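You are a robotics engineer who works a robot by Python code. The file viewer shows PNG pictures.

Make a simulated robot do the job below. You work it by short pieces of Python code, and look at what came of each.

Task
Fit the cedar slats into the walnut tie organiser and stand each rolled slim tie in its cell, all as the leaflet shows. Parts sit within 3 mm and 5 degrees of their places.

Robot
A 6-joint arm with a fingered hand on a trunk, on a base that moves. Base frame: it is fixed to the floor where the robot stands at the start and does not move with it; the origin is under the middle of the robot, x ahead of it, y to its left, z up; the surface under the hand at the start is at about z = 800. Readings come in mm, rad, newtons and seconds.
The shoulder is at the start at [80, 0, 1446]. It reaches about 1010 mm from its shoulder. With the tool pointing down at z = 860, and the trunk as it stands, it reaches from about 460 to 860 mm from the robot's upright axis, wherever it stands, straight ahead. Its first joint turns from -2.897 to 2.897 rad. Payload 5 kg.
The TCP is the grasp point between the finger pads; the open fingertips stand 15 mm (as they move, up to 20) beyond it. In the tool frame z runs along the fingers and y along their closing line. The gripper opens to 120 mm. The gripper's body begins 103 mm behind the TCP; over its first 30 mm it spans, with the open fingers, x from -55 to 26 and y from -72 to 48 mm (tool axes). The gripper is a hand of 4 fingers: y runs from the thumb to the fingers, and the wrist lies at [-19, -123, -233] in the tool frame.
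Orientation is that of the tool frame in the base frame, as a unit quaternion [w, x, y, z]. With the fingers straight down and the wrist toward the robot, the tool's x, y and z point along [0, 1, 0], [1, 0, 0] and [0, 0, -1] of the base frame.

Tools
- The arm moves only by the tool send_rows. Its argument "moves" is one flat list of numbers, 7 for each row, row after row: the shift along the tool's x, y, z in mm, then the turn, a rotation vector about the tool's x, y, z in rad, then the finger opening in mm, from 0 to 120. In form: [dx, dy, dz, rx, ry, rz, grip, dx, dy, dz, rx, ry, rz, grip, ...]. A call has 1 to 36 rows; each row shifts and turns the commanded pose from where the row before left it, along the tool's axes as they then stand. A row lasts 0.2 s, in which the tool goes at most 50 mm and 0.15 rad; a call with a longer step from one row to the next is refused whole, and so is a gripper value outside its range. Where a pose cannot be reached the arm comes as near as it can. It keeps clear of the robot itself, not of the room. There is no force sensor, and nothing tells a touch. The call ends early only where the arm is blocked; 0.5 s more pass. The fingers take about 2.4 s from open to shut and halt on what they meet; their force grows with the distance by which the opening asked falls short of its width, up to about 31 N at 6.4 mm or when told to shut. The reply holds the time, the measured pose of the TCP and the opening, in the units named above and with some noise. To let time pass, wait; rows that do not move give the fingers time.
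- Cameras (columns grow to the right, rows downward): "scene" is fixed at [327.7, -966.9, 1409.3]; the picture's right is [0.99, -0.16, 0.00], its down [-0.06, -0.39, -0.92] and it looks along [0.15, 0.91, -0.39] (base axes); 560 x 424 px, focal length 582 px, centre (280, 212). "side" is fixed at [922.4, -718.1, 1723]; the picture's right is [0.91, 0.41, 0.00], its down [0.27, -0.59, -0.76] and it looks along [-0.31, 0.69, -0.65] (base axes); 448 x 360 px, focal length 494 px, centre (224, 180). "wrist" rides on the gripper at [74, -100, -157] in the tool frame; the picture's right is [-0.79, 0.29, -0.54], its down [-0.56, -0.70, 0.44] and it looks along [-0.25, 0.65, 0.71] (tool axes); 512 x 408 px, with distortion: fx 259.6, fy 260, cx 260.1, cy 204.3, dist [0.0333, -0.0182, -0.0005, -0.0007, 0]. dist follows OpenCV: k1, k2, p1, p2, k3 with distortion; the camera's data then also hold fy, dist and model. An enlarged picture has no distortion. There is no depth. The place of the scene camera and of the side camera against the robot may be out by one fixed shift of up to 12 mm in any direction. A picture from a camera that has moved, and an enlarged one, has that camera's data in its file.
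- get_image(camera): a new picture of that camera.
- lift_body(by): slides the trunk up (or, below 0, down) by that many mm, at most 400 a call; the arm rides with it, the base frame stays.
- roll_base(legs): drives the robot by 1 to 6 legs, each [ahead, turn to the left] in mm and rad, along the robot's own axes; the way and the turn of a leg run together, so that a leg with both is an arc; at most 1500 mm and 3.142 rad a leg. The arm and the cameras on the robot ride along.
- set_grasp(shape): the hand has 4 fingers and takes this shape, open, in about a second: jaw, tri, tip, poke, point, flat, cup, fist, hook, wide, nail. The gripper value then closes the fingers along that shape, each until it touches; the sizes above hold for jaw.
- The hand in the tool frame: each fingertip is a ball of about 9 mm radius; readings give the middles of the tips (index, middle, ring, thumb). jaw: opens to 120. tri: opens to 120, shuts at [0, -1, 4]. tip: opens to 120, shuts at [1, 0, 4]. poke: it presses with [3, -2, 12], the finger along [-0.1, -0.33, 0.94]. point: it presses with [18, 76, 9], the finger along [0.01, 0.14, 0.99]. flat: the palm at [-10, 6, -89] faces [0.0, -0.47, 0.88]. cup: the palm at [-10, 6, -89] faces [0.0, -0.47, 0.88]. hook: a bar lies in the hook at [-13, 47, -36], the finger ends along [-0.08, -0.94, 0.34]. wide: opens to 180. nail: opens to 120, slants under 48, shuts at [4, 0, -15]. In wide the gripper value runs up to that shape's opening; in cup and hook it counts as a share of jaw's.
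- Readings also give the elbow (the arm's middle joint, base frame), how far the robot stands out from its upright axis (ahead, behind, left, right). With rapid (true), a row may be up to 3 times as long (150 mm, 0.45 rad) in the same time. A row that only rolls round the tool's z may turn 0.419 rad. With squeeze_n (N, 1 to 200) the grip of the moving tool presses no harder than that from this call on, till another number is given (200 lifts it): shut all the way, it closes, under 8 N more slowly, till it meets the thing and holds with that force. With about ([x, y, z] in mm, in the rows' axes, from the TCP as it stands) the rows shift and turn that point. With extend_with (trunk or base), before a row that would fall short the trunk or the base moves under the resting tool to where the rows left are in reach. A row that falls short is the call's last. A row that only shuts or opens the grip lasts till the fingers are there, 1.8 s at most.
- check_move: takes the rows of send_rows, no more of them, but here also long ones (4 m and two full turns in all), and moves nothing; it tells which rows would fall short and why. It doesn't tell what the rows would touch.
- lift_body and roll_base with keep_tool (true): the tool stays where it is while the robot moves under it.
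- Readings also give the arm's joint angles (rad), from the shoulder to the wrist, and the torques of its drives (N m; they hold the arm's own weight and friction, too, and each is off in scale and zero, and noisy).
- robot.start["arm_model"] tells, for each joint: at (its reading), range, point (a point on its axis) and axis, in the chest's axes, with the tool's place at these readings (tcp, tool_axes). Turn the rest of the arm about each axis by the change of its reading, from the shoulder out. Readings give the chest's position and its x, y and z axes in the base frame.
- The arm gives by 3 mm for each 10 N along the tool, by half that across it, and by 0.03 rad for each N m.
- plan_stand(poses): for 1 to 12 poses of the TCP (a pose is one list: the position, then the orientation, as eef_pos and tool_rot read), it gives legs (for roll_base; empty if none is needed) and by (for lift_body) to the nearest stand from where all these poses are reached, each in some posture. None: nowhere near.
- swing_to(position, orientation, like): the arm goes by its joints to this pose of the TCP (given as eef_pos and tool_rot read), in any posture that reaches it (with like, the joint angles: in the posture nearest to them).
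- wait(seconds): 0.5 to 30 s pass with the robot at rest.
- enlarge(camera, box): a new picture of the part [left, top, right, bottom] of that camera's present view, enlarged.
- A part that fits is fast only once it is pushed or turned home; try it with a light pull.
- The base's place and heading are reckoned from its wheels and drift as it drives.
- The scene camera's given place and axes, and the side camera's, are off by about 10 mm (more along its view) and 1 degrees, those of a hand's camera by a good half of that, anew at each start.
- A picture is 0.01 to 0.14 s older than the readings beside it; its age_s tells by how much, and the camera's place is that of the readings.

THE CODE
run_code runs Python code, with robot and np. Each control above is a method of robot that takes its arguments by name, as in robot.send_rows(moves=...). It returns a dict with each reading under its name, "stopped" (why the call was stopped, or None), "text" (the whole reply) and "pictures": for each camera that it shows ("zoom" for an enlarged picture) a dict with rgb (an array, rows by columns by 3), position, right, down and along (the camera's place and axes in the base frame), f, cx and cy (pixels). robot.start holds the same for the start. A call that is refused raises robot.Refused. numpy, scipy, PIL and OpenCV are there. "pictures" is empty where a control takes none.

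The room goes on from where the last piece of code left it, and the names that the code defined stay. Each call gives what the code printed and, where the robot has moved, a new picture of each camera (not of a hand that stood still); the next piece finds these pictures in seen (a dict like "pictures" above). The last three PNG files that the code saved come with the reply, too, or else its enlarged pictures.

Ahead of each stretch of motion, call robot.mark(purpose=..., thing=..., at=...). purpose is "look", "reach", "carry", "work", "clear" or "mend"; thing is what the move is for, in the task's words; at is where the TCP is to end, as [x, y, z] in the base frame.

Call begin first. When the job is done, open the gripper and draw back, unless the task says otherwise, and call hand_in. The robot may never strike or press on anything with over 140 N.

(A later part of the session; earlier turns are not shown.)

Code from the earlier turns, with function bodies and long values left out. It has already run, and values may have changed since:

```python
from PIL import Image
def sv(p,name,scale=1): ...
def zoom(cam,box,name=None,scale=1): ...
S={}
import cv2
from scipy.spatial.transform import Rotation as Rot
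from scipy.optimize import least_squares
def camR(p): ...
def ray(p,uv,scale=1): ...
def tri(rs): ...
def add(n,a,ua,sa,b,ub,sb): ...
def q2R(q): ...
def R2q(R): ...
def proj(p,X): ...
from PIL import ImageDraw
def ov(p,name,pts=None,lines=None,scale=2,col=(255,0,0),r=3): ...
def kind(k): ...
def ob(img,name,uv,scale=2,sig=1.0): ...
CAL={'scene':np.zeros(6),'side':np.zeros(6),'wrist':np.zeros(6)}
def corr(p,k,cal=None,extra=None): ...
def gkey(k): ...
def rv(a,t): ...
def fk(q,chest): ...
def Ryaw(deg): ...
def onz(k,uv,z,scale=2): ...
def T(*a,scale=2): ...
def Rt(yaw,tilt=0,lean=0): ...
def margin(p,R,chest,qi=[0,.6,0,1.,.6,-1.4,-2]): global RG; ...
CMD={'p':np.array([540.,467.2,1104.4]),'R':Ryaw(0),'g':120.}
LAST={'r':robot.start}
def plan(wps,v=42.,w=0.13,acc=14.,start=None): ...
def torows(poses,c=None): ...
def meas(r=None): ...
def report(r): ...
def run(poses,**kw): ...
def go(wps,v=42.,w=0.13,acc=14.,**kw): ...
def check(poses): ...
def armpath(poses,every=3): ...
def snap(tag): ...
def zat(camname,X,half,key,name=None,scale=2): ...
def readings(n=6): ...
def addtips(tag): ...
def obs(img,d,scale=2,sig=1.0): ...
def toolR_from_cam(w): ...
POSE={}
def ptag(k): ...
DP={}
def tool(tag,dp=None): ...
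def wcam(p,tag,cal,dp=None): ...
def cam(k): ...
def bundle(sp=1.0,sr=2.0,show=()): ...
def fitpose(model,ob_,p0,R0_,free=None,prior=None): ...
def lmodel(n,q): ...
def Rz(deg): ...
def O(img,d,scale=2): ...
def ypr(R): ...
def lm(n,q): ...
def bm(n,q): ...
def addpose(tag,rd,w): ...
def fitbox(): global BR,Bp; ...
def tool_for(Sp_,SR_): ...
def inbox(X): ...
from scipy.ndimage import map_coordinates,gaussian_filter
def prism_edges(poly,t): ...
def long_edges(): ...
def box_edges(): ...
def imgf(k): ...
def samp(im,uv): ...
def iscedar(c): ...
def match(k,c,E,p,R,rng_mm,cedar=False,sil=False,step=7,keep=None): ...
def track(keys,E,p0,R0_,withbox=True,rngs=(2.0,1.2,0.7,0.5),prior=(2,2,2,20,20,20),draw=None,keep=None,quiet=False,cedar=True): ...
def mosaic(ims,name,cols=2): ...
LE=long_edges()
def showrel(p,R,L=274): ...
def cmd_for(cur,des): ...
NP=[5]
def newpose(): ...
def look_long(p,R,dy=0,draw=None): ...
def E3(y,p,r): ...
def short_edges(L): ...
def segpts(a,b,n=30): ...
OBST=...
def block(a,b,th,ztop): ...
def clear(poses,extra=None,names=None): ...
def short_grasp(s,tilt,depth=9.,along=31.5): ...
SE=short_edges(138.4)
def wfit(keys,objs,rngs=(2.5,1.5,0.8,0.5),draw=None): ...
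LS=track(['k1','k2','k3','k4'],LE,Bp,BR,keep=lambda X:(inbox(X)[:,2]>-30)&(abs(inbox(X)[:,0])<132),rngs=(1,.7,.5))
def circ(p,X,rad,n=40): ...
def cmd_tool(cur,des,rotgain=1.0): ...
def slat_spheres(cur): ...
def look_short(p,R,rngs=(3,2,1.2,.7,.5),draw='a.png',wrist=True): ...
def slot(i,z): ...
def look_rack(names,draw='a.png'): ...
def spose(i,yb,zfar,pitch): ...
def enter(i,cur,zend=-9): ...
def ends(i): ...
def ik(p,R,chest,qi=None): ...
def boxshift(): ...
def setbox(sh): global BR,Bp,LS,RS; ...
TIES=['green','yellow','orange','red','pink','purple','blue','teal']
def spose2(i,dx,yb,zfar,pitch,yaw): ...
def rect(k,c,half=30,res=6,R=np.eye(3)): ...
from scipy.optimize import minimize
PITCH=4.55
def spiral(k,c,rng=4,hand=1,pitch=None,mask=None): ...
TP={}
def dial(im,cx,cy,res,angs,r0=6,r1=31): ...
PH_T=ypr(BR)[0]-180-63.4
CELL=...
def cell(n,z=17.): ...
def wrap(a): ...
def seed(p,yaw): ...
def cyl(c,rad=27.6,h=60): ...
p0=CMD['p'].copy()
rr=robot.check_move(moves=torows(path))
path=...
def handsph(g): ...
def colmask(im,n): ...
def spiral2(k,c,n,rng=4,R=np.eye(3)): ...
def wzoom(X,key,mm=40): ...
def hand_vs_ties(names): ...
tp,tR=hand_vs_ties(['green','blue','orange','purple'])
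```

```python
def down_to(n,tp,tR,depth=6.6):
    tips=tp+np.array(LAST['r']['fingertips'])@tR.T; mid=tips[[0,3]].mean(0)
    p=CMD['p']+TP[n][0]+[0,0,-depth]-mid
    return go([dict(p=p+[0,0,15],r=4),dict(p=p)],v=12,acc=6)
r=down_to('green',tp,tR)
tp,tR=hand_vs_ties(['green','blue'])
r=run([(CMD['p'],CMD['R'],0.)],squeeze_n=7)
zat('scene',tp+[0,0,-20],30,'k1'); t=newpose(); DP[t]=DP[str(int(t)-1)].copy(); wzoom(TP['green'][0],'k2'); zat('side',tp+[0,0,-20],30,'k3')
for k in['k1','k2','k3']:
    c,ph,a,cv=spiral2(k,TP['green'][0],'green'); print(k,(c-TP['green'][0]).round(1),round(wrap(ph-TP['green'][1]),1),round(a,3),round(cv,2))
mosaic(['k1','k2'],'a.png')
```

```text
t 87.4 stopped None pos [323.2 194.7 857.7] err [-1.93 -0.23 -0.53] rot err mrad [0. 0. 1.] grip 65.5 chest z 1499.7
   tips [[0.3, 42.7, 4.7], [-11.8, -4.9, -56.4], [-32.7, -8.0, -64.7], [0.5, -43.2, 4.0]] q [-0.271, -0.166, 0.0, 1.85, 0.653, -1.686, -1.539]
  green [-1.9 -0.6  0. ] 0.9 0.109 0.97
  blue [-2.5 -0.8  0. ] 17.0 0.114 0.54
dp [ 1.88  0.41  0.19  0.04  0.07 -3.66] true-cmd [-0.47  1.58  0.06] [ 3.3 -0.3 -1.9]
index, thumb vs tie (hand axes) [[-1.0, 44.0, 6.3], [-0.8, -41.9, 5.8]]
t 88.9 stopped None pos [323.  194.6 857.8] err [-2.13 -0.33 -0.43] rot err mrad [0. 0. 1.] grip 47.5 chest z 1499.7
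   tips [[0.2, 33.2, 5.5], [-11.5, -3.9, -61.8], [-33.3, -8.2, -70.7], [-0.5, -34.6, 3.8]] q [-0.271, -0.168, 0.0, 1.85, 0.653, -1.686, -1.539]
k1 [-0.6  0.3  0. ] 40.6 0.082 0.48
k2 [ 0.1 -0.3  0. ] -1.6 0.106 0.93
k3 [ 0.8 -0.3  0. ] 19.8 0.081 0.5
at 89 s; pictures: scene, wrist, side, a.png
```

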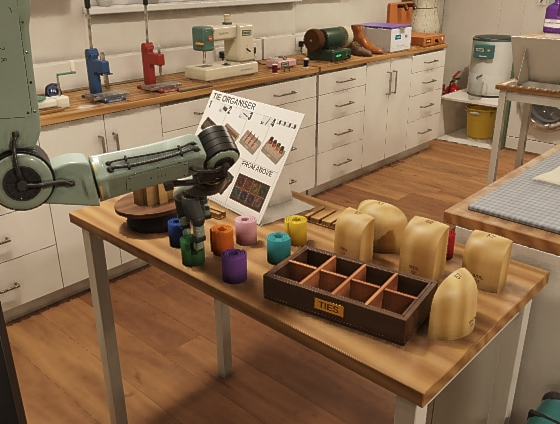

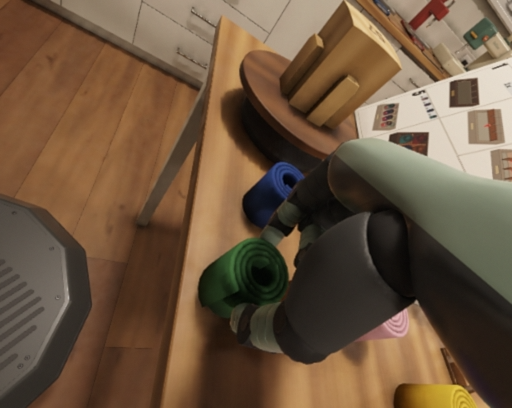

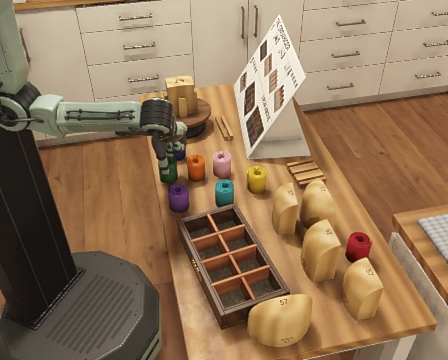

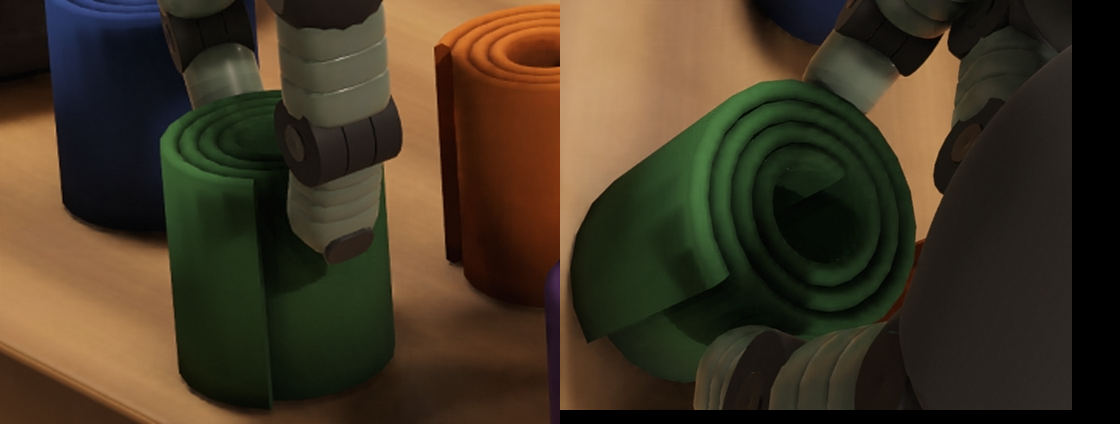

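```python
def tie_segs(yaw,o):
    """outline of the roll (origin: middle of its top) seen from o, in its unturned frame"""
    th=np.radians(yaw+172.3)-np.linspace(0,2*np.pi,97)[:-1]; rr_=27.7-PITCH*np.arange(96)/96
    P=np.c_[rr_*np.cos(th),rr_*np.sin(th)]; d=-o[:2]/np.linalg.norm(o[:2]); v=P-o[:2]; ang=(d[0]*v[:,1]-d[1]*v[:,0])/(v@d)
    n=o/np.linalg.norm(o); E=[]
    for i in(ang.argmin(),ang.argmax()): E.append((np.r_[P[i]*0.995,-6],np.r_[P[i]*0.995,-56],n,n))
    for i in range(2,88,5):
        a,b=P[i],P[i+5]; f=(a+b)@d/np.linalg.norm(a+b)
        if f<-0.35: E.append((np.r_[a*0.985,-59.],np.r_[b*0.985,-59.],n,n))
        if f>0.35: E.append((np.r_[a*0.98,-0.6],np.r_[b*0.98,-0.6],n,n))
    return E
def tie_fit(n,keys,c,yaw,wk=None,keep=None,draw=None,rngs=(3,2,1,.6)):
    x=np.zeros(5); cs={k:cam(k) for k in keys}
    pose=lambda x:(c+x[:3],Rot.from_rotvec([x[3]/1000,x[4]/1000,0]).as_matrix())
    mk={k:cv2.dilate(colmask(S[k]['rgb'],n).astype(np.uint8),np.ones((9,9),np.uint8)) for k in keys}
    for rg in rngs:
        p,R=pose(x); M=[]
        for k in keys:
            m=match(k,cs[k],tie_segs(yaw,R.T@(cs[k]['position']-p)),p,R,rg,step=4,keep=keep)
            if m:
                ok=mk[k][m[1][:,1].astype(int),m[1][:,0].astype(int)]>0
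                if ok.any(): M.append((k,[a[ok] for a in m]))
        def res(x):
            p,R=pose(x); return np.concatenate([((proj(cs[k],p+X@R.T)-uv)*nn).sum(1)/0.8 for k,(X,uv,nn) in M]+[x/[2,2,1,25,25]])
        s=least_squares(res,x,loss='cauchy',f_scale=max(1,1.5*rg)); x=s.x
    p,R=pose(x); e=s.fun[:-5]; sd=np.sqrt(np.diag(np.linalg.pinv(s.jac.T@s.jac)))
    print('  tie fit',(abs(e)<1.5).sum(),len(e),'sd',sd.round(1),'tilt deg',np.degrees(x[3:]/1000).round(1))
    if draw:
        ims=[]
        for k in keys:
            im=Image.fromarray(S[k]['rgb']); d=ImageDraw.Draw(im)
            for kk,m in M:
                if kk==k:
                    for u,v in proj(cs[k],p+m[0]@R.T): d.point((u-.5,v-.5),fill=(255,255,255))
            ims.append(im)
        mosaic(ims,draw,3)
    return p,R
def inhand(n,guess):
    """top middle in the tool frame and the roll's phase against the hand's yaw, from the wrist picture"""
    t=str(NP[0]-1); tp,tR=tool(t); wzoom(guess,'w_t'); c,ph,a,cv=spiral2('w_t',guess,n,rng=3.2)
    hy=np.degrees(np.arctan2(tR[1,1],tR[0,1])); h=tR.T@(c-tp); print('  in hand',h.round(1),'phase',round(ph,1),'q',round(a,3),round(cv,2)); return h,wrap(ph-hy),c,ph
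def tie_sph(h): return np.array([np.r_[h+[0,0,z],26] for z in(18,34)]+[np.r_[h+[21*np.cos(a),21*np.sin(a),54],6] for a in np.linspace(0,2*np.pi,8,endpoint=False)])
def carry_path(n,h,via=(),up=88,zc=926.,D=None):
    D=wrap(PH_T-TP[n][1]) if D is None else D; y0=np.degrees(np.arctan2(CMD['R'][1,1],CMD['R'][0,1])); R1=Rz(D)@CMD['R']
    c=cell(n); c[2]=zc; p1=c-R1@h; p0=CMD['p']
    pts=[p0+[0,0,up]]+[np.array(v,float) for v in via]+[p1+[0,0,24]]
    L=np.r_[0,np.cumsum(np.linalg.norm(np.diff(pts,axis=0),axis=1))]; fr=0.1+0.85*L/L[-1]
    wps=[dict(p=p0+[0,0,14],v=14,r=5)]+[dict(p=q,R=Rz(D*f)@CMD['R'],r=(35 if i==0 else 22 if i==len(pts)-1 else 60)) for i,(q,f) in enumerate(zip(pts,fr))]+[dict(p=p1,R=R1,v=18)]
    return plan(wps,v=45,w=0.14)
h,rel,c,ph=inhand('green',TP['green'][0]); OBST.pop('green')
path=carry_path('green',h); clear(path,tie_sph(h)); rr=robot.check_move(moves=torows(path)); print(len(path),rr['text'][:100])
def look_tie(n,h,draw='a.png'):
    t=newpose(); DP[t]=np.zeros(6)
    S['kb']=zoom('wrist',[0,100,387,408])
    ob_=[(box_edges(),Bp,BR,dict(sil=True)),(LE,*LS,dict(cedar=True,keep=lambda X:(inbox(X)[:,2]>-3)&(abs(inbox(X)[:,0])<132)))]+[(SE,*slot(i,0),dict(cedar=True,keep=lambda X:(inbox(X)[:,2]>-3)&(abs(inbox(X)[:,1])<64))) for i in range(3)]
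    tp,tR=wfit(['kb'],ob_); g=tp+tR@h
    h2,rel,c,ph=inhand(n,g)
    zat('scene',c+[0,0,-30],30,'k1'); zat('side',c+[0,0,-30],26,'k2')
    p,R=tie_fit(n,['k1','k2','w_t'],c,ph+63.4,draw=draw,keep=lambda X:X[:,2]>Bp[2]-12)
    cc=inbox(cell(n))[0]*[1,1,0]; print('top (spiral)',(inbox(c)[0]-cc).round(1),'top',(inbox(p)[0]-cc).round(1),'bottom',(inbox(p+R@[0,0,-60])[0]-cc).round(1),'yaw off',round(wrap(ph-PH_T),1))
    return p,R,ph,tp,tR
if 'every row' in rr['text']:
    robot.mark(purpose='carry',thing='green tie',at=list(map(float,cell('green',13))))
    r=run(path); st_=look_tie('green',h)
```

```text
in hand [ 1.1 -1.6 -1.6] phase 18.0 q 0.106 0.92
clearance {'p5': (37, 19), 'orange': (23, 1), 'purple': (28, 5), 'blue': (42, 0), 'teal': (47, 8)}
20 every row is in reach
fingertips at the last pose, as now bent (base frame): [[742.0, -91.0, 919.0],
t 93.3 stopped None pos [711.5 -79.7 924.1] err [-0.84  0.97 -0.33] rot err mrad [4.4 0.7 0.8] grip 47.4 chest z 1499.7
   tips [[0.2, 33.2, 5.5], [-11.0, -3.6, -68.5], [-33.0, -5.2, -77.7], [-0.5, -34.6, 3.8]] q [0.115, 0.34, 0.0, 1.429, -0.14, -1.141, 0.236]
wfit 233 265 [-0.4  -0.09 -0.74  0.47 -0.9   0.66]
  in hand [ 1.7 -1.  -1.6] phase -105.1 q 0.116 1.0
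  tie fit 216 336 sd [0.1 0.1 0.  2.8 1.9] tilt deg [1.4 1.2]
top (spiral) [ 1.3 -0.7 69.2] top [ 0.3 -0.4 69.5] bottom [ 2.2 -0.6  9.5] yaw off 1.7
at 93 s; pictures: scene, wrist, side, a.png
```

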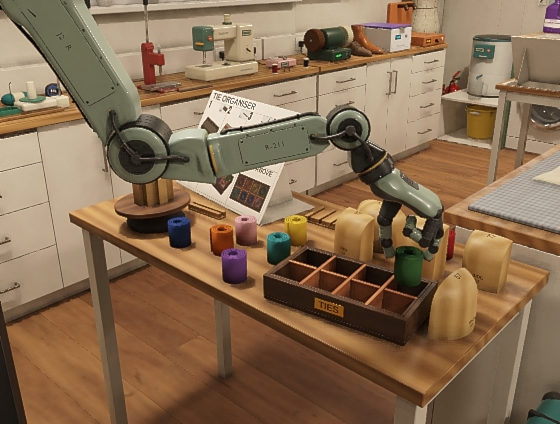

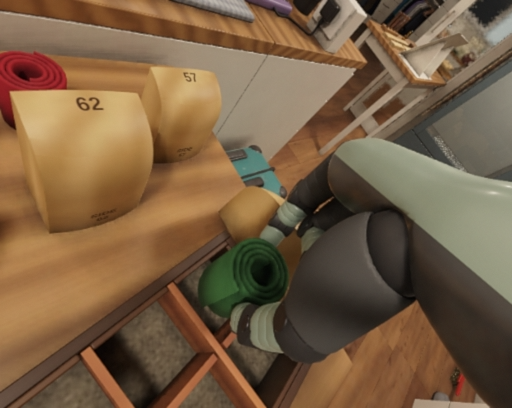

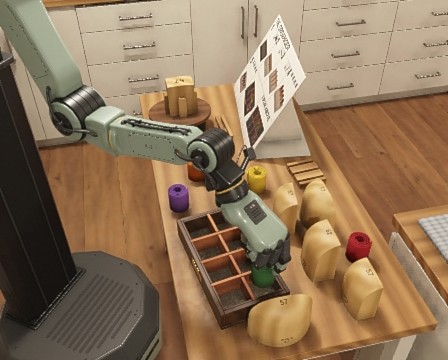

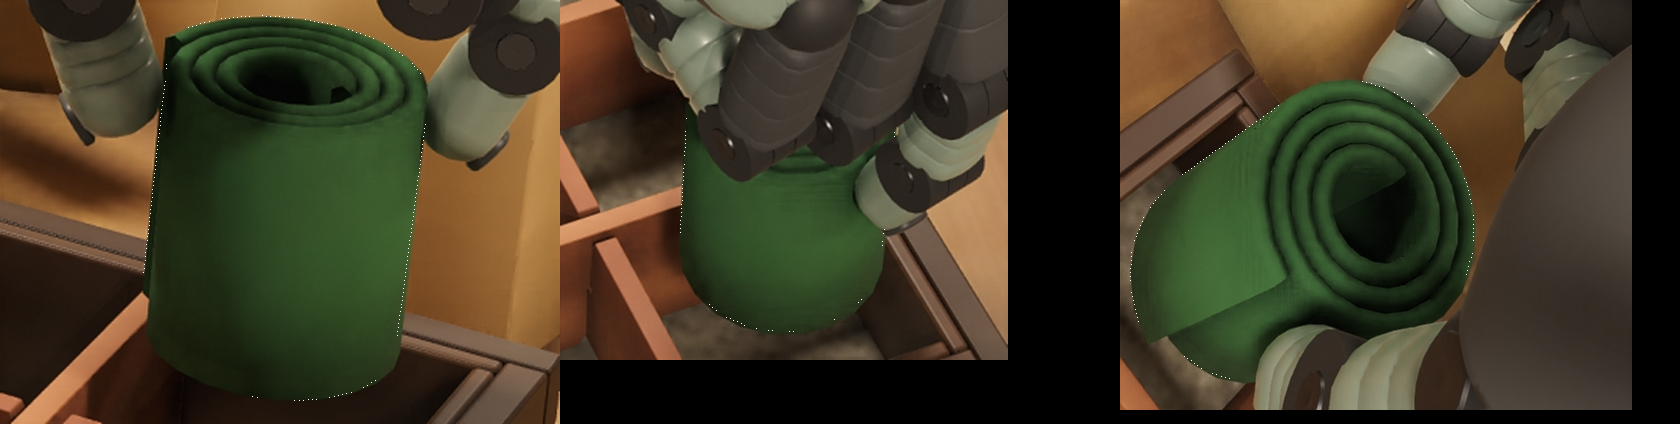

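```python
RB=[27.7]
def tie_segs(yaw,o):
    th=np.radians(yaw+172.3)-np.linspace(0,2*np.pi,97)[:-1]; rr_=RB[0]-PITCH*np.arange(96)/96
    P=np.c_[rr_*np.cos(th),rr_*np.sin(th)]; d=-o[:2]/np.linalg.norm(o[:2]); v=P-o[:2]; ang=(d[0]*v[:,1]-d[1]*v[:,0])/(v@d)
    n=o/np.linalg.norm(o); E=[]
    for i in(ang.argmin(),ang.argmax()): E.append((np.r_[P[i],-6],np.r_[P[i],-55],n,n))
    for i in range(2,88,5):
        a,b=P[i],P[i+5]; f=(a+b)@d/np.linalg.norm(a+b)
        if f<-0.35: E.append((np.r_[a*0.985,-59.],np.r_[b*0.985,-59.],n,n))
        if f>0.35: E.append((np.r_[a*0.98,-0.6],np.r_[b*0.98,-0.6],n,n))
    return E
for rb in(27.5,27.2,26.9):
    RB[0]=rb; print(rb)
    for n in['purple','teal','green']:
        p,R=tie_fit(n,[n+'_sc',n+'_sd'],TP[n][0],TP[n][1]+63.4,rngs=(1.5,1,.6)); print('    ',(p-TP[n][0]).round(1))
mosaic(['k1'],'a.png')
```

```text
27.5
  tie fit 84 116 sd [ 0.2  0.4  0.2 13.5  4.5] tilt deg [ 0.6 -0.2]
     [-0.1 -0.6  0.9]
  tie fit 82 98 sd [ 0.2  0.4  0.2 11.9  6. ] tilt deg [-1.  -0.6]
     [-0.2  0.3  1.1]
  tie fit 94 113 sd [ 0.2  0.4  0.2 11.5  6.2] tilt deg [0.3 0.2]
     [ 0.3 -0.6  0.9]
27.2
  tie fit 67 96 sd [ 0.1  0.4  0.2 16.4  4.1] tilt deg [ 0.9 -0. ]
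     [ 0.2 -1.9  1.4]
  tie fit 60 85 sd [ 0.2  0.4  0.2 13.4  6.6] tilt deg [-2.2 -2.1]
     [-0.9  0.9  1.4]
  tie fit 67 102 sd [ 0.2  0.4  0.2 13.   6.2] tilt deg [0.4 0.4]
     [ 0.7 -1.6  1.5]
26.9
  tie fit 65 81 sd [ 0.1  0.4  0.2 12.9  4. ] tilt deg [ 1. -0.]
     [ 0.4 -3.   1.7]
  tie fit 46 74 sd [ 0.2  0.6  0.2 15.7  7.5] tilt deg [-2.9 -3.5]
     [-1.6  1.4  1.5]
  tie fit 59 79 sd [ 0.1  0.4  0.2 12.6  5. ] tilt deg [0.6 0.1]
     [ 0.8 -3.   2. ]
at 93 s; pictures: a.png
```

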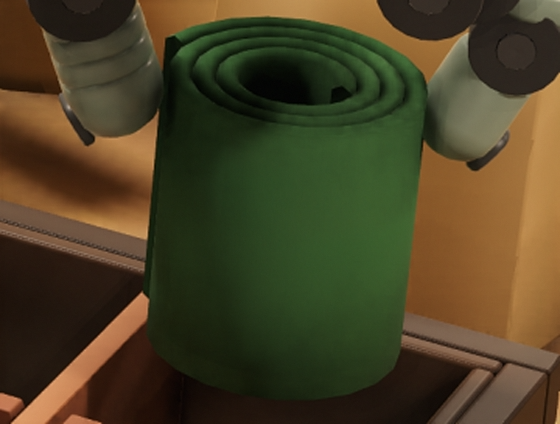

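```python
RB[0]=27.75
def set_down(n,top,ph,zt=17.6):
    dR=Rz(wrap(PH_T-ph)); R=dR@CMD['R']; tgt=cell(n,zt); p=tgt+dR@(CMD['p']-top); dz=CMD['p'][2]-p[2]
    return go([dict(p=p+[0,0,dz-7],R=R,r=3),dict(p=p+[0,0,8],r=0),dict(p=p,v=5)],v=14,acc=6)
def wrist_tie(n,h):
    t=newpose(); DP[t]=np.zeros(6); S['kb']=zoom('wrist',[0,100,387,408])
    ob_=[(box_edges(),Bp,BR,dict(sil=True)),(LE,*LS,dict(cedar=True,keep=lambda X:(inbox(X)[:,2]>-3)&(abs(inbox(X)[:,0])<132)))]+[(SE,*slot(i,0),dict(cedar=True,keep=lambda X:(inbox(X)[:,2]>-3)&(abs(inbox(X)[:,1])<64))) for i in range(3)]
    tp,tR=wfit(['kb'],ob_); h2,rel,c,ph=inhand(n,tp+tR@h); cc=inbox(cell(n))[0]*[1,1,0]
    print('top vs cell',(inbox(c)[0]-cc).round(1),'yaw off',round(wrap(ph-PH_T),1),'tips z',inbox(tp+np.array(LAST['r']['fingertips'])[[0,3]]@tR.T)[:,2].round(1)); return c,ph
top=cell('green',69.2)+BR@[1.1,-0.6,0]
r=set_down('green',top,st_[2]); c,ph=wrist_tie('green',h)
zat('scene',c,24,'k1'); mosaic(['k1','w_t'],'a.png'); print(r['joint torques'])
```

```text
t 95.0 stopped None pos [712.8 -82.2 872.2] err [ 0.12 -0.33 -0.63] rot err mrad [ 0.   0.  -1.7] grip 47.4 chest z 1499.7
   tips [[0.2, 33.2, 5.5], [-11.0, -3.6, -68.5], [-33.0, -5.2, -77.7], [-0.5, -34.6, 3.8]] q [0.11, 0.342, 0.0, 1.276, -0.18, -0.998, 0.304]
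wfit 236 277 [-0.28  0.38  0.93  0.27 -7.56  2.11]
  in hand [ 1.7 -1.  -1.6] phase -109.1 q 0.118 1.0
top vs cell [-1.   0.3 19. ] yaw off -2.3 tips z [12.1 13.4]
[-1.88, 20.57, -0.44, 12.01, -0.17, 1.78, 0.35]
at 95 s; pictures: scene, wrist, side, a.png
```

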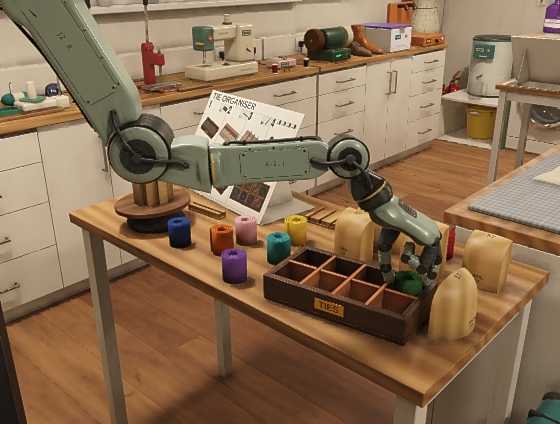

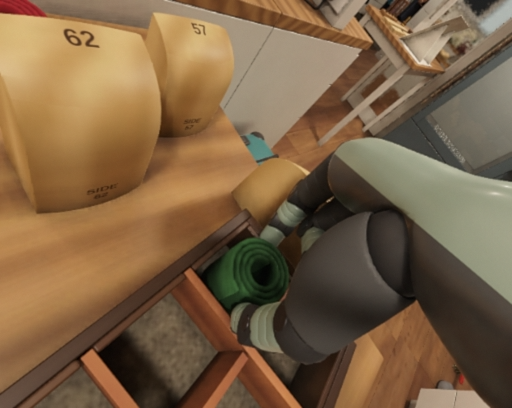

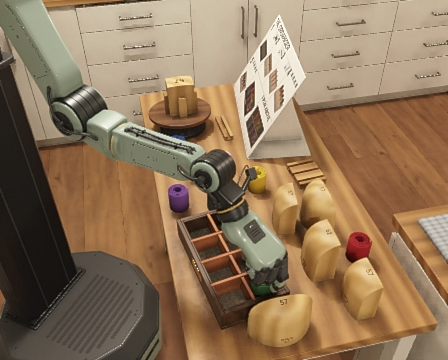

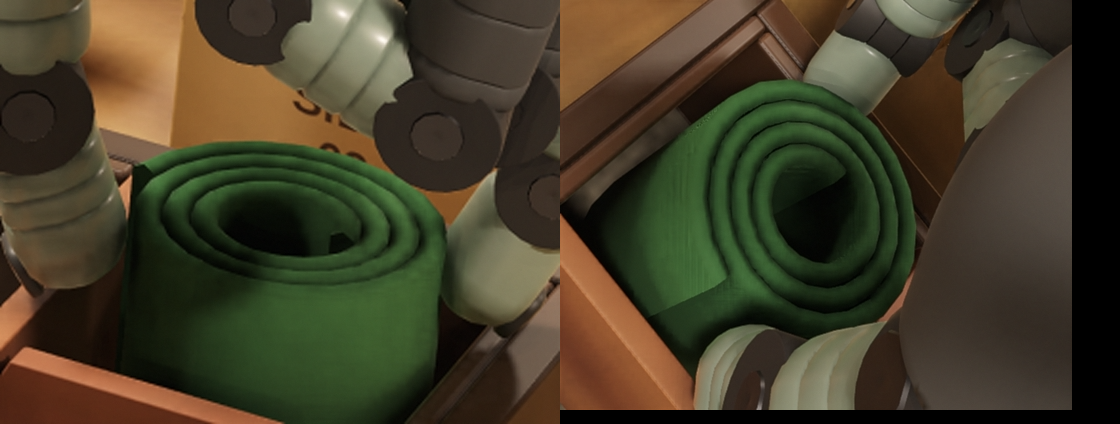

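```python
def fixed_tie(n,z=17.5,rng=4,cams=('scene','side')):
    c0=cell(n,z); cc=inbox(c0)[0]*[1,1,0]; out=[]
    for cn in cams:
        k='f_'+n+cn; zat(cn,c0,47 if cn=='scene' else 38,k); c,ph,a,cv=spiral2(k,c0,n,rng=rng); out.append((k,c,ph,a,cv))
    txt=' | '.join('%s %s yaw %.1f q %.2f cov %.2f'%(k[-5:],(inbox(c)[0]-cc)[:2].round(1),wrap(ph-PH_T),a,cv) for k,c,ph,a,cv in out)
    if len(out)==2 and min(o[4] for o in out)>0.75:
        X,e=tri([ray(cam(k),proj(cam(k),c)[0]) for k,c,*_ in out]); txt+=' | tri %s %.2f'%((inbox(X)[0]-cc).round(1),e[0])
    print(n,txt); return out
for z in(17.5,19): fixed_tie('green',z,cams=('scene',))
y=PH_T+63.4; dial(Image.fromarray(rect('w_t',c,32,8)),256,256,8,[y,y+172.3]).save('a.png')
```

```text
green scene [-1.3 -0.9] yaw -6.4 q 0.09 cov 0.93
green scene [-2.2  1.8] yaw -1.3 q 0.09 cov 0.95
at 95 s; pictures: a.png
```

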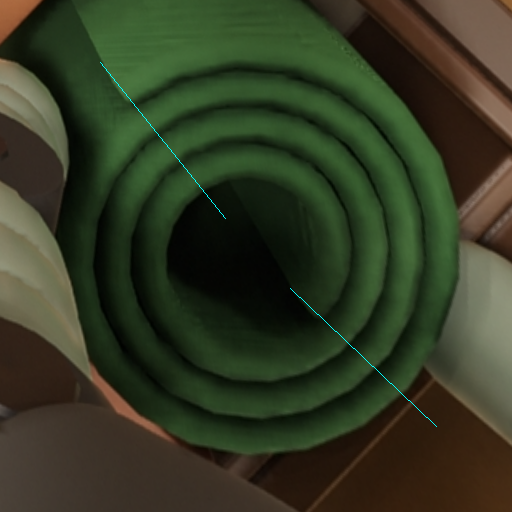

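```python
def release(n,d=(0,0,0),g=62.):
    p=CMD['p']+BR@np.array(d,float); robot.mark(purpose='clear',thing=n+' tie',at=list(map(float,p+[0,0,35])))
    return run(([(p,CMD['R'],0.)] if np.any(d) else [])+[(p,CMD['R'],g)])
def hyaw(R=None):
    R=CMD['R'] if R is None else R; return np.degrees(np.arctan2(R[1,1],R[0,1]))
def reach_path(n,yaw,via=(),zup=45,zarr=58):
    gp=TP[n][0]+[0,0,-2.4]; p0=CMD['p']; y0=hyaw(); pts=[p0+[0,0,zup]]+[np.array(v,float) for v in via]+[gp+[0,0,zarr]]
    L=np.r_[0,np.cumsum(np.linalg.norm(np.diff(pts,axis=0),axis=1))]; fr=0.04+0.92*L/L[-1]
    wps=[dict(p=p0+[0,0,18],v=18,r=5)]+[dict(p=q,R=Ryaw(y0+(yaw-y0)*f),r=(22 if i==0 else 22 if i==len(pts)-1 else 60)) for i,(q,f) in enumerate(zip(pts,fr))]+[dict(p=gp+[0,0,24],R=Ryaw(yaw),v=20)]
    return plan(wps,v=45,w=0.14),gp
def try_run(path,extra=None,tail=()):
    clear(path+list(tail),extra); ok=True; c=dict(CMD)
    rr=robot.check_move(moves=torows((path+list(tail))[:36])); print(len(path),rr['text'].split('\n')[0][:300])
    return 'every row' in rr['text']
r=release('green',(0.5,0,-1.2)); OBST['green']=cyl(cell('green',18.3))
path,gp=reach_path('yellow',98,via=[(605,60,925)])
if try_run(path,tail=[(gp,Ryaw(98),62)]):
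    robot.mark(purpose='reach',thing='yellow tie',at=list(map(float,gp)))
    r=run(path); tp,tR=hand_vs_ties(['yellow','pink','orange','teal']); fixed_tie('green',18); mosaic(['f_greenscene','f_greenside'],'a.png')
```

```text
t 96.7 stopped None pos [712.1 -80.5 870.7] err [-0.22  1.03 -0.93] rot err mrad [ 0.   0.  -1.7] grip 64.1 chest z 1499.7
   tips [[-0.4, 42.8, 5.2], [-11.4, -5.0, -55.3], [-32.7, -8.6, -66.8], [-0.1, -40.7, 4.0]] q [0.108, 0.34, 0.0, 1.274, -0.182, -0.993, 0.307]
clearance {'p1': (41, 11), 'p5': (6, 0), 'yellow': (2, 19), 'teal': (38, 19), 'green': (1, 0)}
19 every row is in reach
t 100.9 stopped None pos [566.6 252.8 880.8] err [-0.24 -0.42 -0.8 ] rot err mrad [-0.1  2.   2.6] grip 62.3 chest z 1499.1
   tips [[0.1, 40.6, 4.3], [-11.5, -4.9, -54.7], [-33.2, -8.3, -64.2], [-0.1, -40.7, 4.0]] q [-0.25, 0.415, 0.0, 1.183, 0.642, -1.531, -1.466]
  yellow [-1.  -0.1  0. ] -0.1 0.105 0.91
  pink [-1.  -0.2  0. ] 0.7 0.106 1.0
  orange [-0.9 -0.3  0. ] -3.3 0.081 0.98
  teal [-1.  -0.1  0. ] 5.2 0.115 1.0
dp [ 0.98  0.1   0.05 -0.04  0.3  -0.45] true-cmd [ 0.32  0.36 -0.92] [3.5 3.8 1.8]
index, thumb vs tie (hand axes) [[-0.3, 40.9, -16.5], [-0.5, -40.4, -16.5]]
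green scene [-1.4  5.8] yaw 4.2 q 0.11 cov 0.99 | nside [-1.5  2.2] yaw 4.6 q 0.11 cov 0.99 | tri [ 0.3  1.2 15.3] 0.00
at 101 s; pictures: scene, wrist, side, a.png
```

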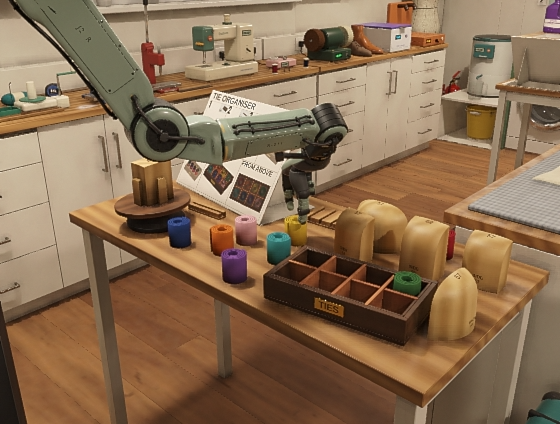

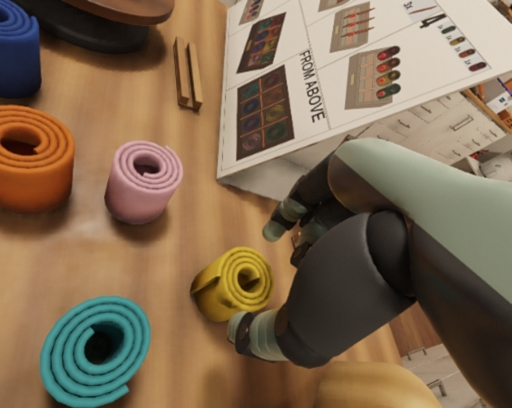

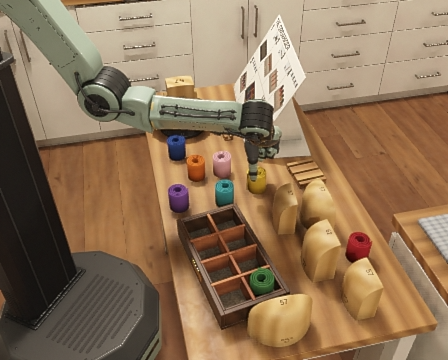

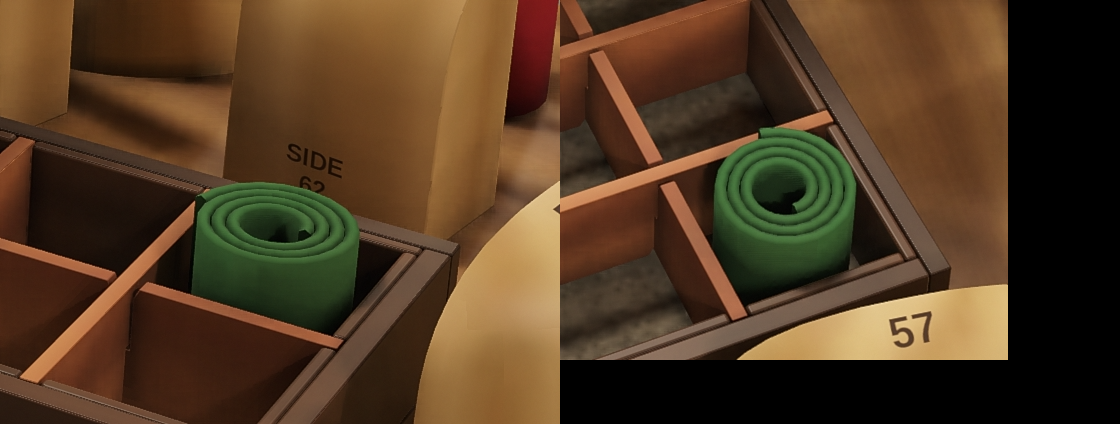

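```python
fixed_tie('green',15.3)
def pick(n,tp,tR):
    r=down_to(n,tp,tR,depth=5.9)
    tp,tR=hand_vs_ties([n]); _,_,_,ph0=inhand(n,TP[n][0]); t0=str(NP[0]-1)
    r=run([(CMD['p'],CMD['R'],0.)],squeeze_n=7)
    t=newpose(); DP[t]=DP[t0]+np.r_[POSE[t0]['pm']-POSE[t]['pm'],0,0,0]
    h,rel,c,ph=inhand(n,TP[n][0]); print('  moved in the pinch',(c-TP[n][0]).round(1),round(wrap(ph-ph0),1)); OBST.pop(n)
    return h
def tail_yaw(k,c,n):
    """direction of the loose outer end, from the colour outline in the rectified wrist picture"""
    y=PH_T+63.4; return dial(Image.fromarray(rect(k,c,32,8)),256,256,8,[y,y+172.3])
h=pick('yellow',tp,tR)
path=carry_path('yellow',h,zc=925.)
if 44<LAST['r']['gripper_width']<54 and try_run(path,tie_sph(h)):
    robot.mark(purpose='carry',thing='yellow tie',at=list(map(float,cell('yellow',13))))
    r=run(path); c,ph=wrist_tie('yellow',h); zat('scene',c+[0,0,-30],34,'k1'); mosaic([tail_yaw('w_t',c,'yellow'),'k1'],'a.png')
```

```text
green scene [0.4 1.1] yaw -3.0 q 0.11 cov 1.00 | nside [0.3 1.2] yaw 0.1 q 0.11 cov 0.98 | tri [ 0.3  1.2 15.3] 0.02
t 102.0 stopped None pos [566.4 251.3 857.9] err [-0.13 -1.6  -1.27] rot err mrad [-0.3  4.   0.4] grip 62.3 chest z 1499.1
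   tips [[0.1, 40.6, 4.3], [-11.5, -4.9, -54.7], [-33.2, -8.3, -64.2], [-0.1, -40.7, 4.0]] q [-0.25, 0.422, 0.0, 1.108, 0.646, -1.477, -1.504]
  yellow [-1.7 -1.3  0. ] 9.4 0.104 0.66
dp [ 1.22  0.72  0.62 -0.01  0.01  0.01] true-cmd [-0.1   0.54 -0.12] [1.4 3.9 0.8]
index, thumb vs tie (hand axes) [[0.5, 40.9, 5.2], [0.3, -40.4, 5.0]]
  in hand [-0.2 -0.4 -1. ] phase -19.2 q 0.105 0.65
t 103.3 stopped None pos [566.4 251.2 858.1] err [-0.13 -1.7  -1.07] rot err mrad [-0.1  2.   0.4] grip 47.7 chest z 1499.1
   tips [[0.8, 32.7, 4.8], [-11.9, -4.6, -60.9], [-32.9, -7.8, -70.8], [-0.3, -36.1, 3.2]] q [-0.25, 0.421, 0.0, 1.112, 0.646, -1.477, -1.504]
  in hand [ 0.3 -1.4 -1. ] phase -10.6 q 0.105 0.66
  moved in the pinch [-0.5 -1.2  0. ] 8.6
clearance {'p1': (33, 6), 'teal': (42, 5), 'green': (14, 14)}
15 every row is in reach
t 106.8 stopped None pos [663.4 -32.3 923.4] err [ 0.21  0.03 -0.65] rot err mrad [2.8 0.4 5.7] grip 48.7 chest z 1499.7
   tips [[0.8, 32.7, 4.8], [-10.7, -2.8, -68.7], [-33.4, -5.2, -78.6], [-0.7, -35.2, 2.6]] q [0.178, 0.25, 0.0, 1.559, 0.284, -1.225, -0.466]
wfit 317 338 [ -1.06  -0.04   0.21   0.11 -14.16  -3.96]
  in hand [-0.  -1.  -0.9] phase -111.0 q 0.099 0.99
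top vs cell [ 0.7  0.4 68.3] yaw off -4.2 tips z [63.1 64.3]
at 107 s; pictures: scene, wrist, side, a.png
```

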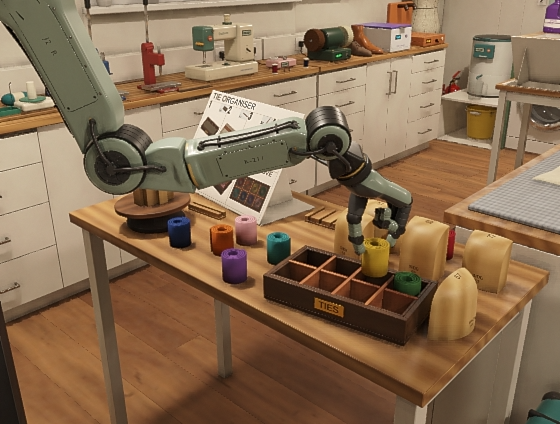

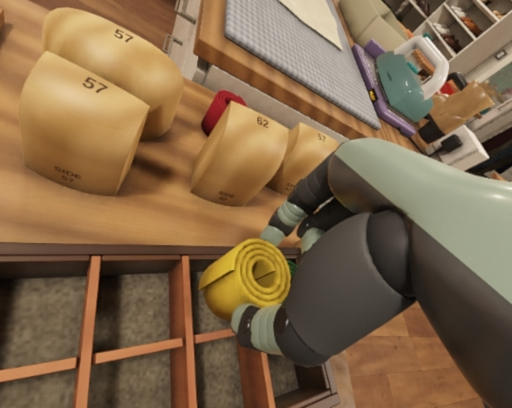

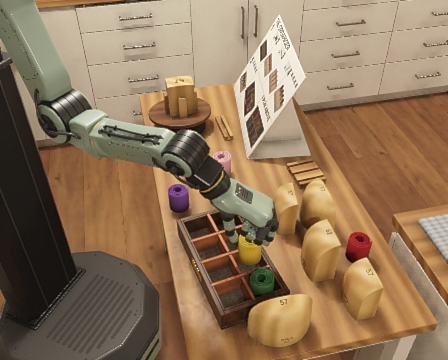

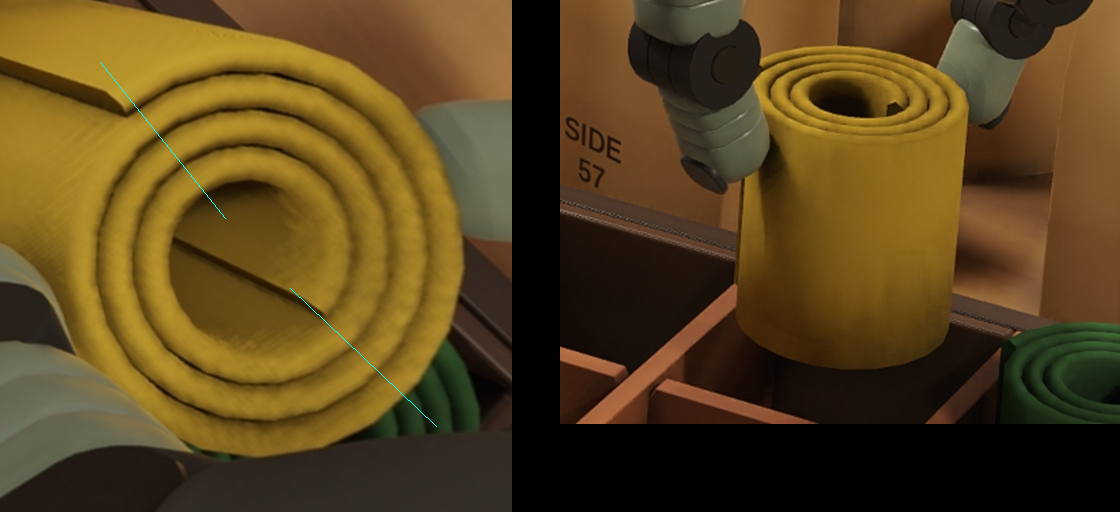

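```python
r=set_down('yellow',c,PH_T+2.0,zt=16.0); c,ph=wrist_tie('yellow',h)
def place_ok(n,c): 
    d=inbox(c)[0]-inbox(cell(n,15.3))[0]; return np.hypot(d[0],d[1])<1.8 and d[2]<2.6
if place_ok('yellow',c):
    r=release('yellow'); OBST['yellow']=cyl(cell('yellow',16.2))
    path,gp=reach_path('orange',78)
    if try_run(path,tail=[(gp,Ryaw(78),62)]):
        robot.mark(purpose='reach',thing='orange tie',at=list(map(float,gp)))
        r=run(path); tp,tR=hand_vs_ties(['orange','pink','blue']); fixed_tie('yellow',15.3); mosaic(['f_yellowscene','f_yellowside'],'a.png')
```

```text
t 108.5 stopped None pos [663.3 -32.8 872.2] err [-0.71 -0.26  0.49] rot err mrad [4.1 1.9 0.9] grip 48.5 chest z 1499.7
   tips [[0.8, 32.7, 4.8], [-10.7, -2.8, -68.7], [-33.4, -5.2, -78.6], [1.1, -34.8, 3.2]] q [0.169, 0.239, 0.0, 1.421, 0.274, -1.072, -0.459]
wfit 335 364 [ -0.23   0.26  -0.29   2.28 -15.36  -0.55]
  in hand [ 0.5 -0.9 -0.9] phase -110.6 q 0.1 0.97
top vs cell [-0.3 -0.9 16.4] yaw off -3.8 tips z [11.1 11.8]
t 110.0 stopped None pos [663.5 -32.9 872.4] err [-0.51 -0.36  0.69] rot err mrad [4.1 1.9 0.9] grip 62.0 chest z 1499.7
   tips [[0.1, 39.6, 5.5], [-10.6, -5.7, -57.3], [-32.7, -8.0, -65.5], [0.3, -42.1, 2.6]] q [0.169, 0.239, 0.0, 1.421, 0.274, -1.07, -0.459]
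clearance {'orange': (3, 14), 'pink': (14, 14), 'purple': (45, 8), 'teal': (42, 7), 'green': (20, 0), 'yellow': (1, 0)}
14 every row is in reach
t 113.2 stopped None pos [390.9 231.9 882.7] err [ 0.02 -0.62  1.1 ] rot err mrad [ 0.6  6.  -5. ] grip 62.0 chest z 1499.7
   tips [[0.1, 39.6, 5.5], [-11.2, -4.7, -56.1], [-33.0, -7.3, -65.0], [0.3, -42.1, 2.6]] q [-0.34, -0.14, 0.0, 1.894, 0.546, -1.41, -1.009]
  orange [-0.1 -0.   0. ] -9.2 0.116 0.99
  pink [-1.7  0.6  0. ] 98.6 0.092 0.27
  blue [-0.5  0.   0. ] -2.6 0.122 0.98
dp [ 0.37  0.12 -0.29 -0.06 -0.29 -0.96] true-cmd [-0.51  0.03  0.59] [ 0.7  4.2 -3.3]
index, thumb vs tie (hand axes) [[0.6, 39.5, -16.7], [0.8, -42.2, -19.6]]
yellow scene [-0.3 -0.8] yaw -4.5 q 0.08 cov 0.97 | wside [-0.5 -0.7] yaw -1.3 q 0.09 cov 0.97 | tri [-0.4 -0.7 15.3] 0.05
at 113 s; pictures: scene, wrist, side, a.png
```

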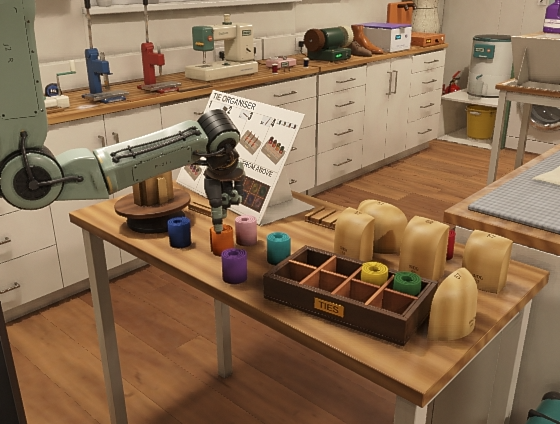

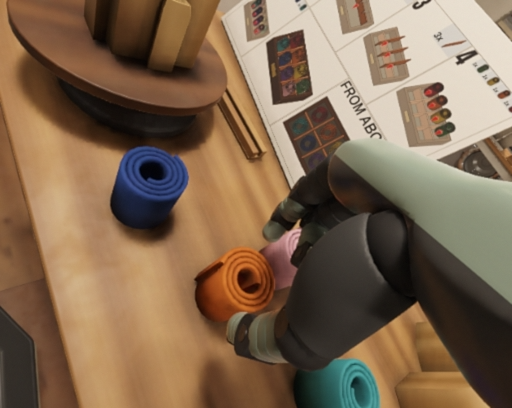

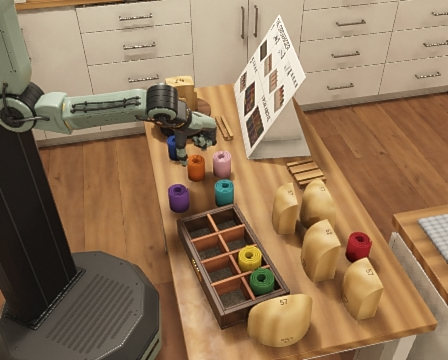

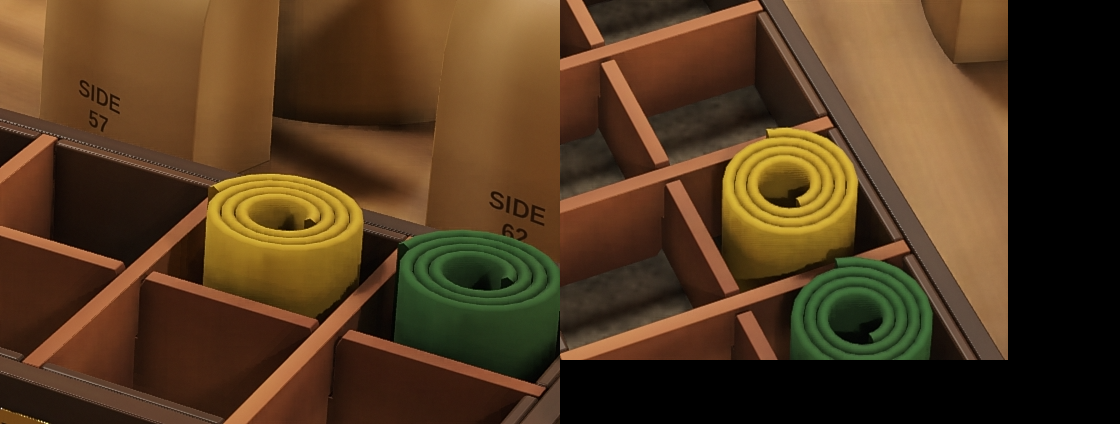

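```python
def over_cell(n,h,path):
    if 44<LAST['r']['gripper_width']<54 and try_run(path,tie_sph(h)):
        robot.mark(purpose='carry',thing=n+' tie',at=list(map(float,cell(n,13))))
        r=run(path); c,ph=wrist_tie(n,h); zat('scene',c+[0,0,-30],34,'k1'); mosaic([tail_yaw('w_t',c,n),'k1'],'a.png'); return c
h=pick('orange',tp,tR)
c=over_cell('orange',h,carry_path('orange',h,zc=925.))
```

```text
t 114.3 stopped None pos [391.3 232.5 857.7] err [-0.57 -1.17  0.14] rot err mrad [ 0.6  6.  -5. ] grip 62.0 chest z 1499.7
   tips [[0.1, 39.6, 5.5], [-11.2, -4.7, -56.1], [-33.0, -7.3, -65.0], [0.3, -42.1, 2.6]] q [-0.342, -0.138, 0.0, 1.822, 0.553, -1.347, -1.045]
  orange [-0.5 -0.6  0. ] -10.6 0.115 0.99
dp [ 0.28  0.4   0.23 -0.02  0.01  0.  ] true-cmd [-0.66  0.21  0.76] [ 1.7  5.  -4.7]
index, thumb vs tie (hand axes) [[0.1, 41.0, 7.2], [0.3, -40.7, 4.3]]
  in hand [ 0.1 -1.5 -1.7] phase -82.7 q 0.115 0.99
t 115.6 stopped None pos [391.2 232.4 857.8] err [-0.67 -1.27  0.24] rot err mrad [ 0.4  4.  -5. ] grip 48.8 chest z 1499.7
   tips [[0.1, 32.8, 5.0], [-11.1, -3.6, -62.4], [-33.0, -7.7, -71.2], [0.8, -35.8, 4.2]] q [-0.342, -0.138, 0.0, 1.824, 0.553, -1.347, -1.044]
  in hand [ 0.2 -1.4 -1.7] phase -83.1 q 0.116 0.99
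  moved in the pinch [-0.2 -0.   0. ] -0.5
clearance {'pink': (20, 2), 'purple': (43, 5), 'teal': (28, 5), 'yellow': (14, 12)}
13 every row is in reach
t 118.7 stopped None pos [613.8  13.1 924.1] err [ 0.21 -2.01  0.78] rot err mrad [-1.   2.7  4.3] grip 47.7 chest z 1499.7
   tips [[0.1, 32.8, 5.0], [-11.1, -3.0, -68.7], [-33.5, -4.5, -77.1], [0.8, -35.8, 4.2]] q [0.175, 0.206, 0.0, 1.625, 0.483, -1.405, -0.852]
wfit 282 311 [ -0.93   0.92  -1.11   2.3  -10.36  -0.91]
  in hand [ 0.5 -1.4 -1.7] phase -116.5 q 0.101 1.0
top vs cell [ 0.3  0.5 69.1] yaw off -9.7 tips z [62.6 63.1]
at 119 s; pictures: scene, wrist, side, a.png
```

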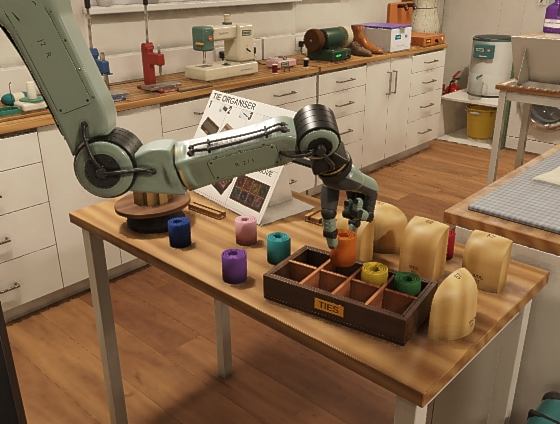

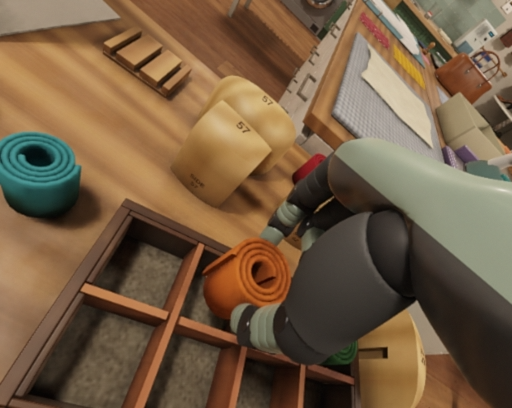

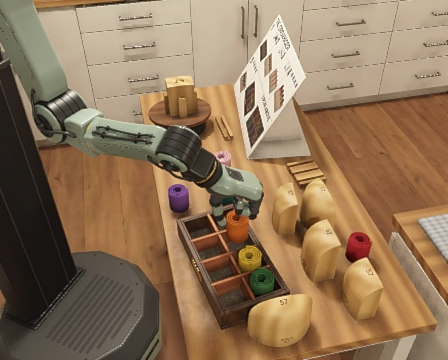

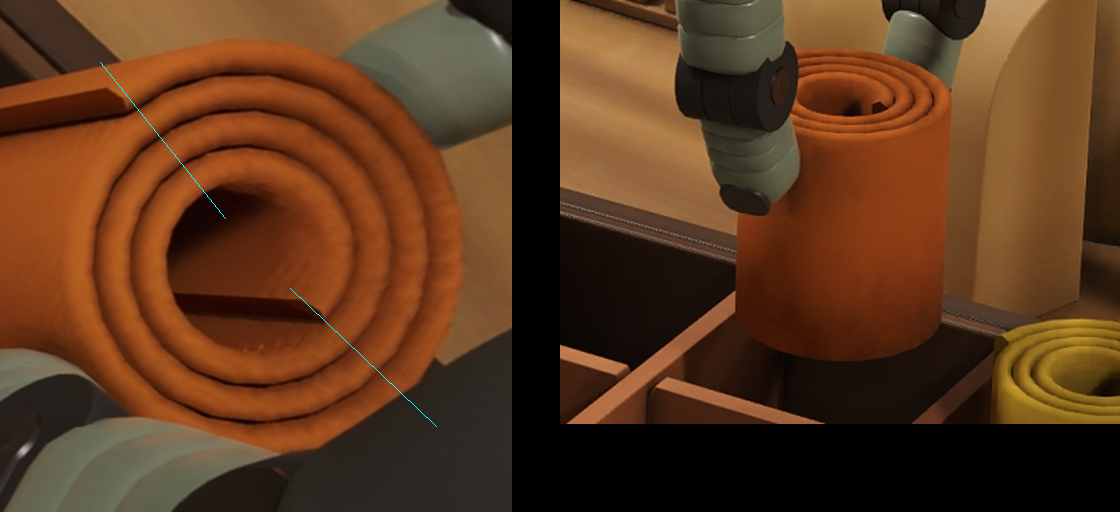

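```python
r=set_down('orange',c,PH_T+1.0,zt=16.2); c,ph=wrist_tie('orange',h)
if place_ok('orange',c):
    r=release('orange'); OBST['orange']=cyl(cell('orange',16.2))
    OBST['p4']=block([729,259],[797,172],55,909)
    gp=TP['red'][0]+[0,0,-2.4]; gR=Ryaw(-22); p0=CMD['p']; y0=hyaw()
    path=plan([dict(p=p0+[0,0,18],v=18,r=5),dict(p=p0+[0,0,60],R=Ryaw(y0-3),r=35),dict(p=[750,75,1005],R=Ryaw(5),r=70),dict(p=gp+[0,0,26+140],R=gR)],v=45,w=0.14)
    clear([(gp+[0,0,z],gR,62) for z in(140,100,60,26,0)])
    if try_run(path):
        robot.mark(purpose='reach',thing='red tie',at=list(map(float,gp)))
        r=run(path); tp,tR=hand_vs_ties(['red']); fixed_tie('orange',15.3); zat('side',gp,45,'k1'); mosaic(['w_red','k1'],'a.png')
```

```text
t 120.6 stopped None pos [613.5  14.8 871.8] err [-0.72 -0.51  1.41] rot err mrad [-1.7 -3.6  0.2] grip 47.2 chest z 1499.7
   tips [[0.1, 32.8, 5.0], [-11.1, -3.0, -68.7], [-33.5, -4.5, -77.1], [-0.2, -35.8, 4.0]] q [0.169, 0.188, 0.0, 1.489, 0.494, -1.251, -0.908]
wfit 297 331 [  0.56   0.21  -0.42   0.91 -10.36  -1.55]
  in hand [ 1.  -1.3 -1.7] phase -122.8 q 0.102 1.0
top vs cell [ 0.5 -0.9 16.3] yaw off -16.0 tips z [10.  10.2]
t 122.1 stopped None pos [614.5  15.9 870.1] err [ 0.28  0.59 -0.29] rot err mrad [-0.1  4.5 -2.5] grip 63.6 chest z 1499.7
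   tips [[-0.4, 41.0, 4.3], [-10.0, -4.1, -55.9], [-32.3, -7.5, -66.5], [0.0, -40.9, 3.4]] q [0.169, 0.192, 0.0, 1.482, 0.494, -1.257, -0.904]
clearance {'p2': (35, 4), 'p3': (32, 4), 'p4': (26, 4), 'red': (2, 4)}
clearance {'yellow': (35, 0), 'orange': (1, 0)}
12 every row is in reach
t 124.9 stopped None pos [ 875.1  125.4 1024.3] err [0.37 0.21 0.7 ] rot err mrad [0.  0.  2.5] grip 62.5 chest z 1499.7
   tips [[0.2, 40.2, 4.9], [-10.0, -4.1, -55.9], [-32.6, -8.7, -66.4], [0.0, -40.9, 3.4]] q [-0.225, 0.93, 0.0, 0.668, -0.398, -1.079, 0.702]
  red [ 0.6 -0.6  0. ] 5.0 0.115 1.0
dp [-0.41  0.39 -0.13  1.01  1.07 -0.  ] true-cmd [-0.66  0.67  0.61] [0.5 0.4 4.3]
index, thumb vs tie (hand axes) [[0.6, 39.3, -159.3], [0.4, -41.8, -160.8]]
orange scene [ 1.3 -0.3] yaw -3.2 q 0.10 cov 1.00 | eside [ 1.2 -0.1] yaw -1.3 q 0.10 cov 0.99 | tri [ 1.2 -0.1 15.4] 0.03
at 125 s; pictures: scene, wrist, side, a.png
```

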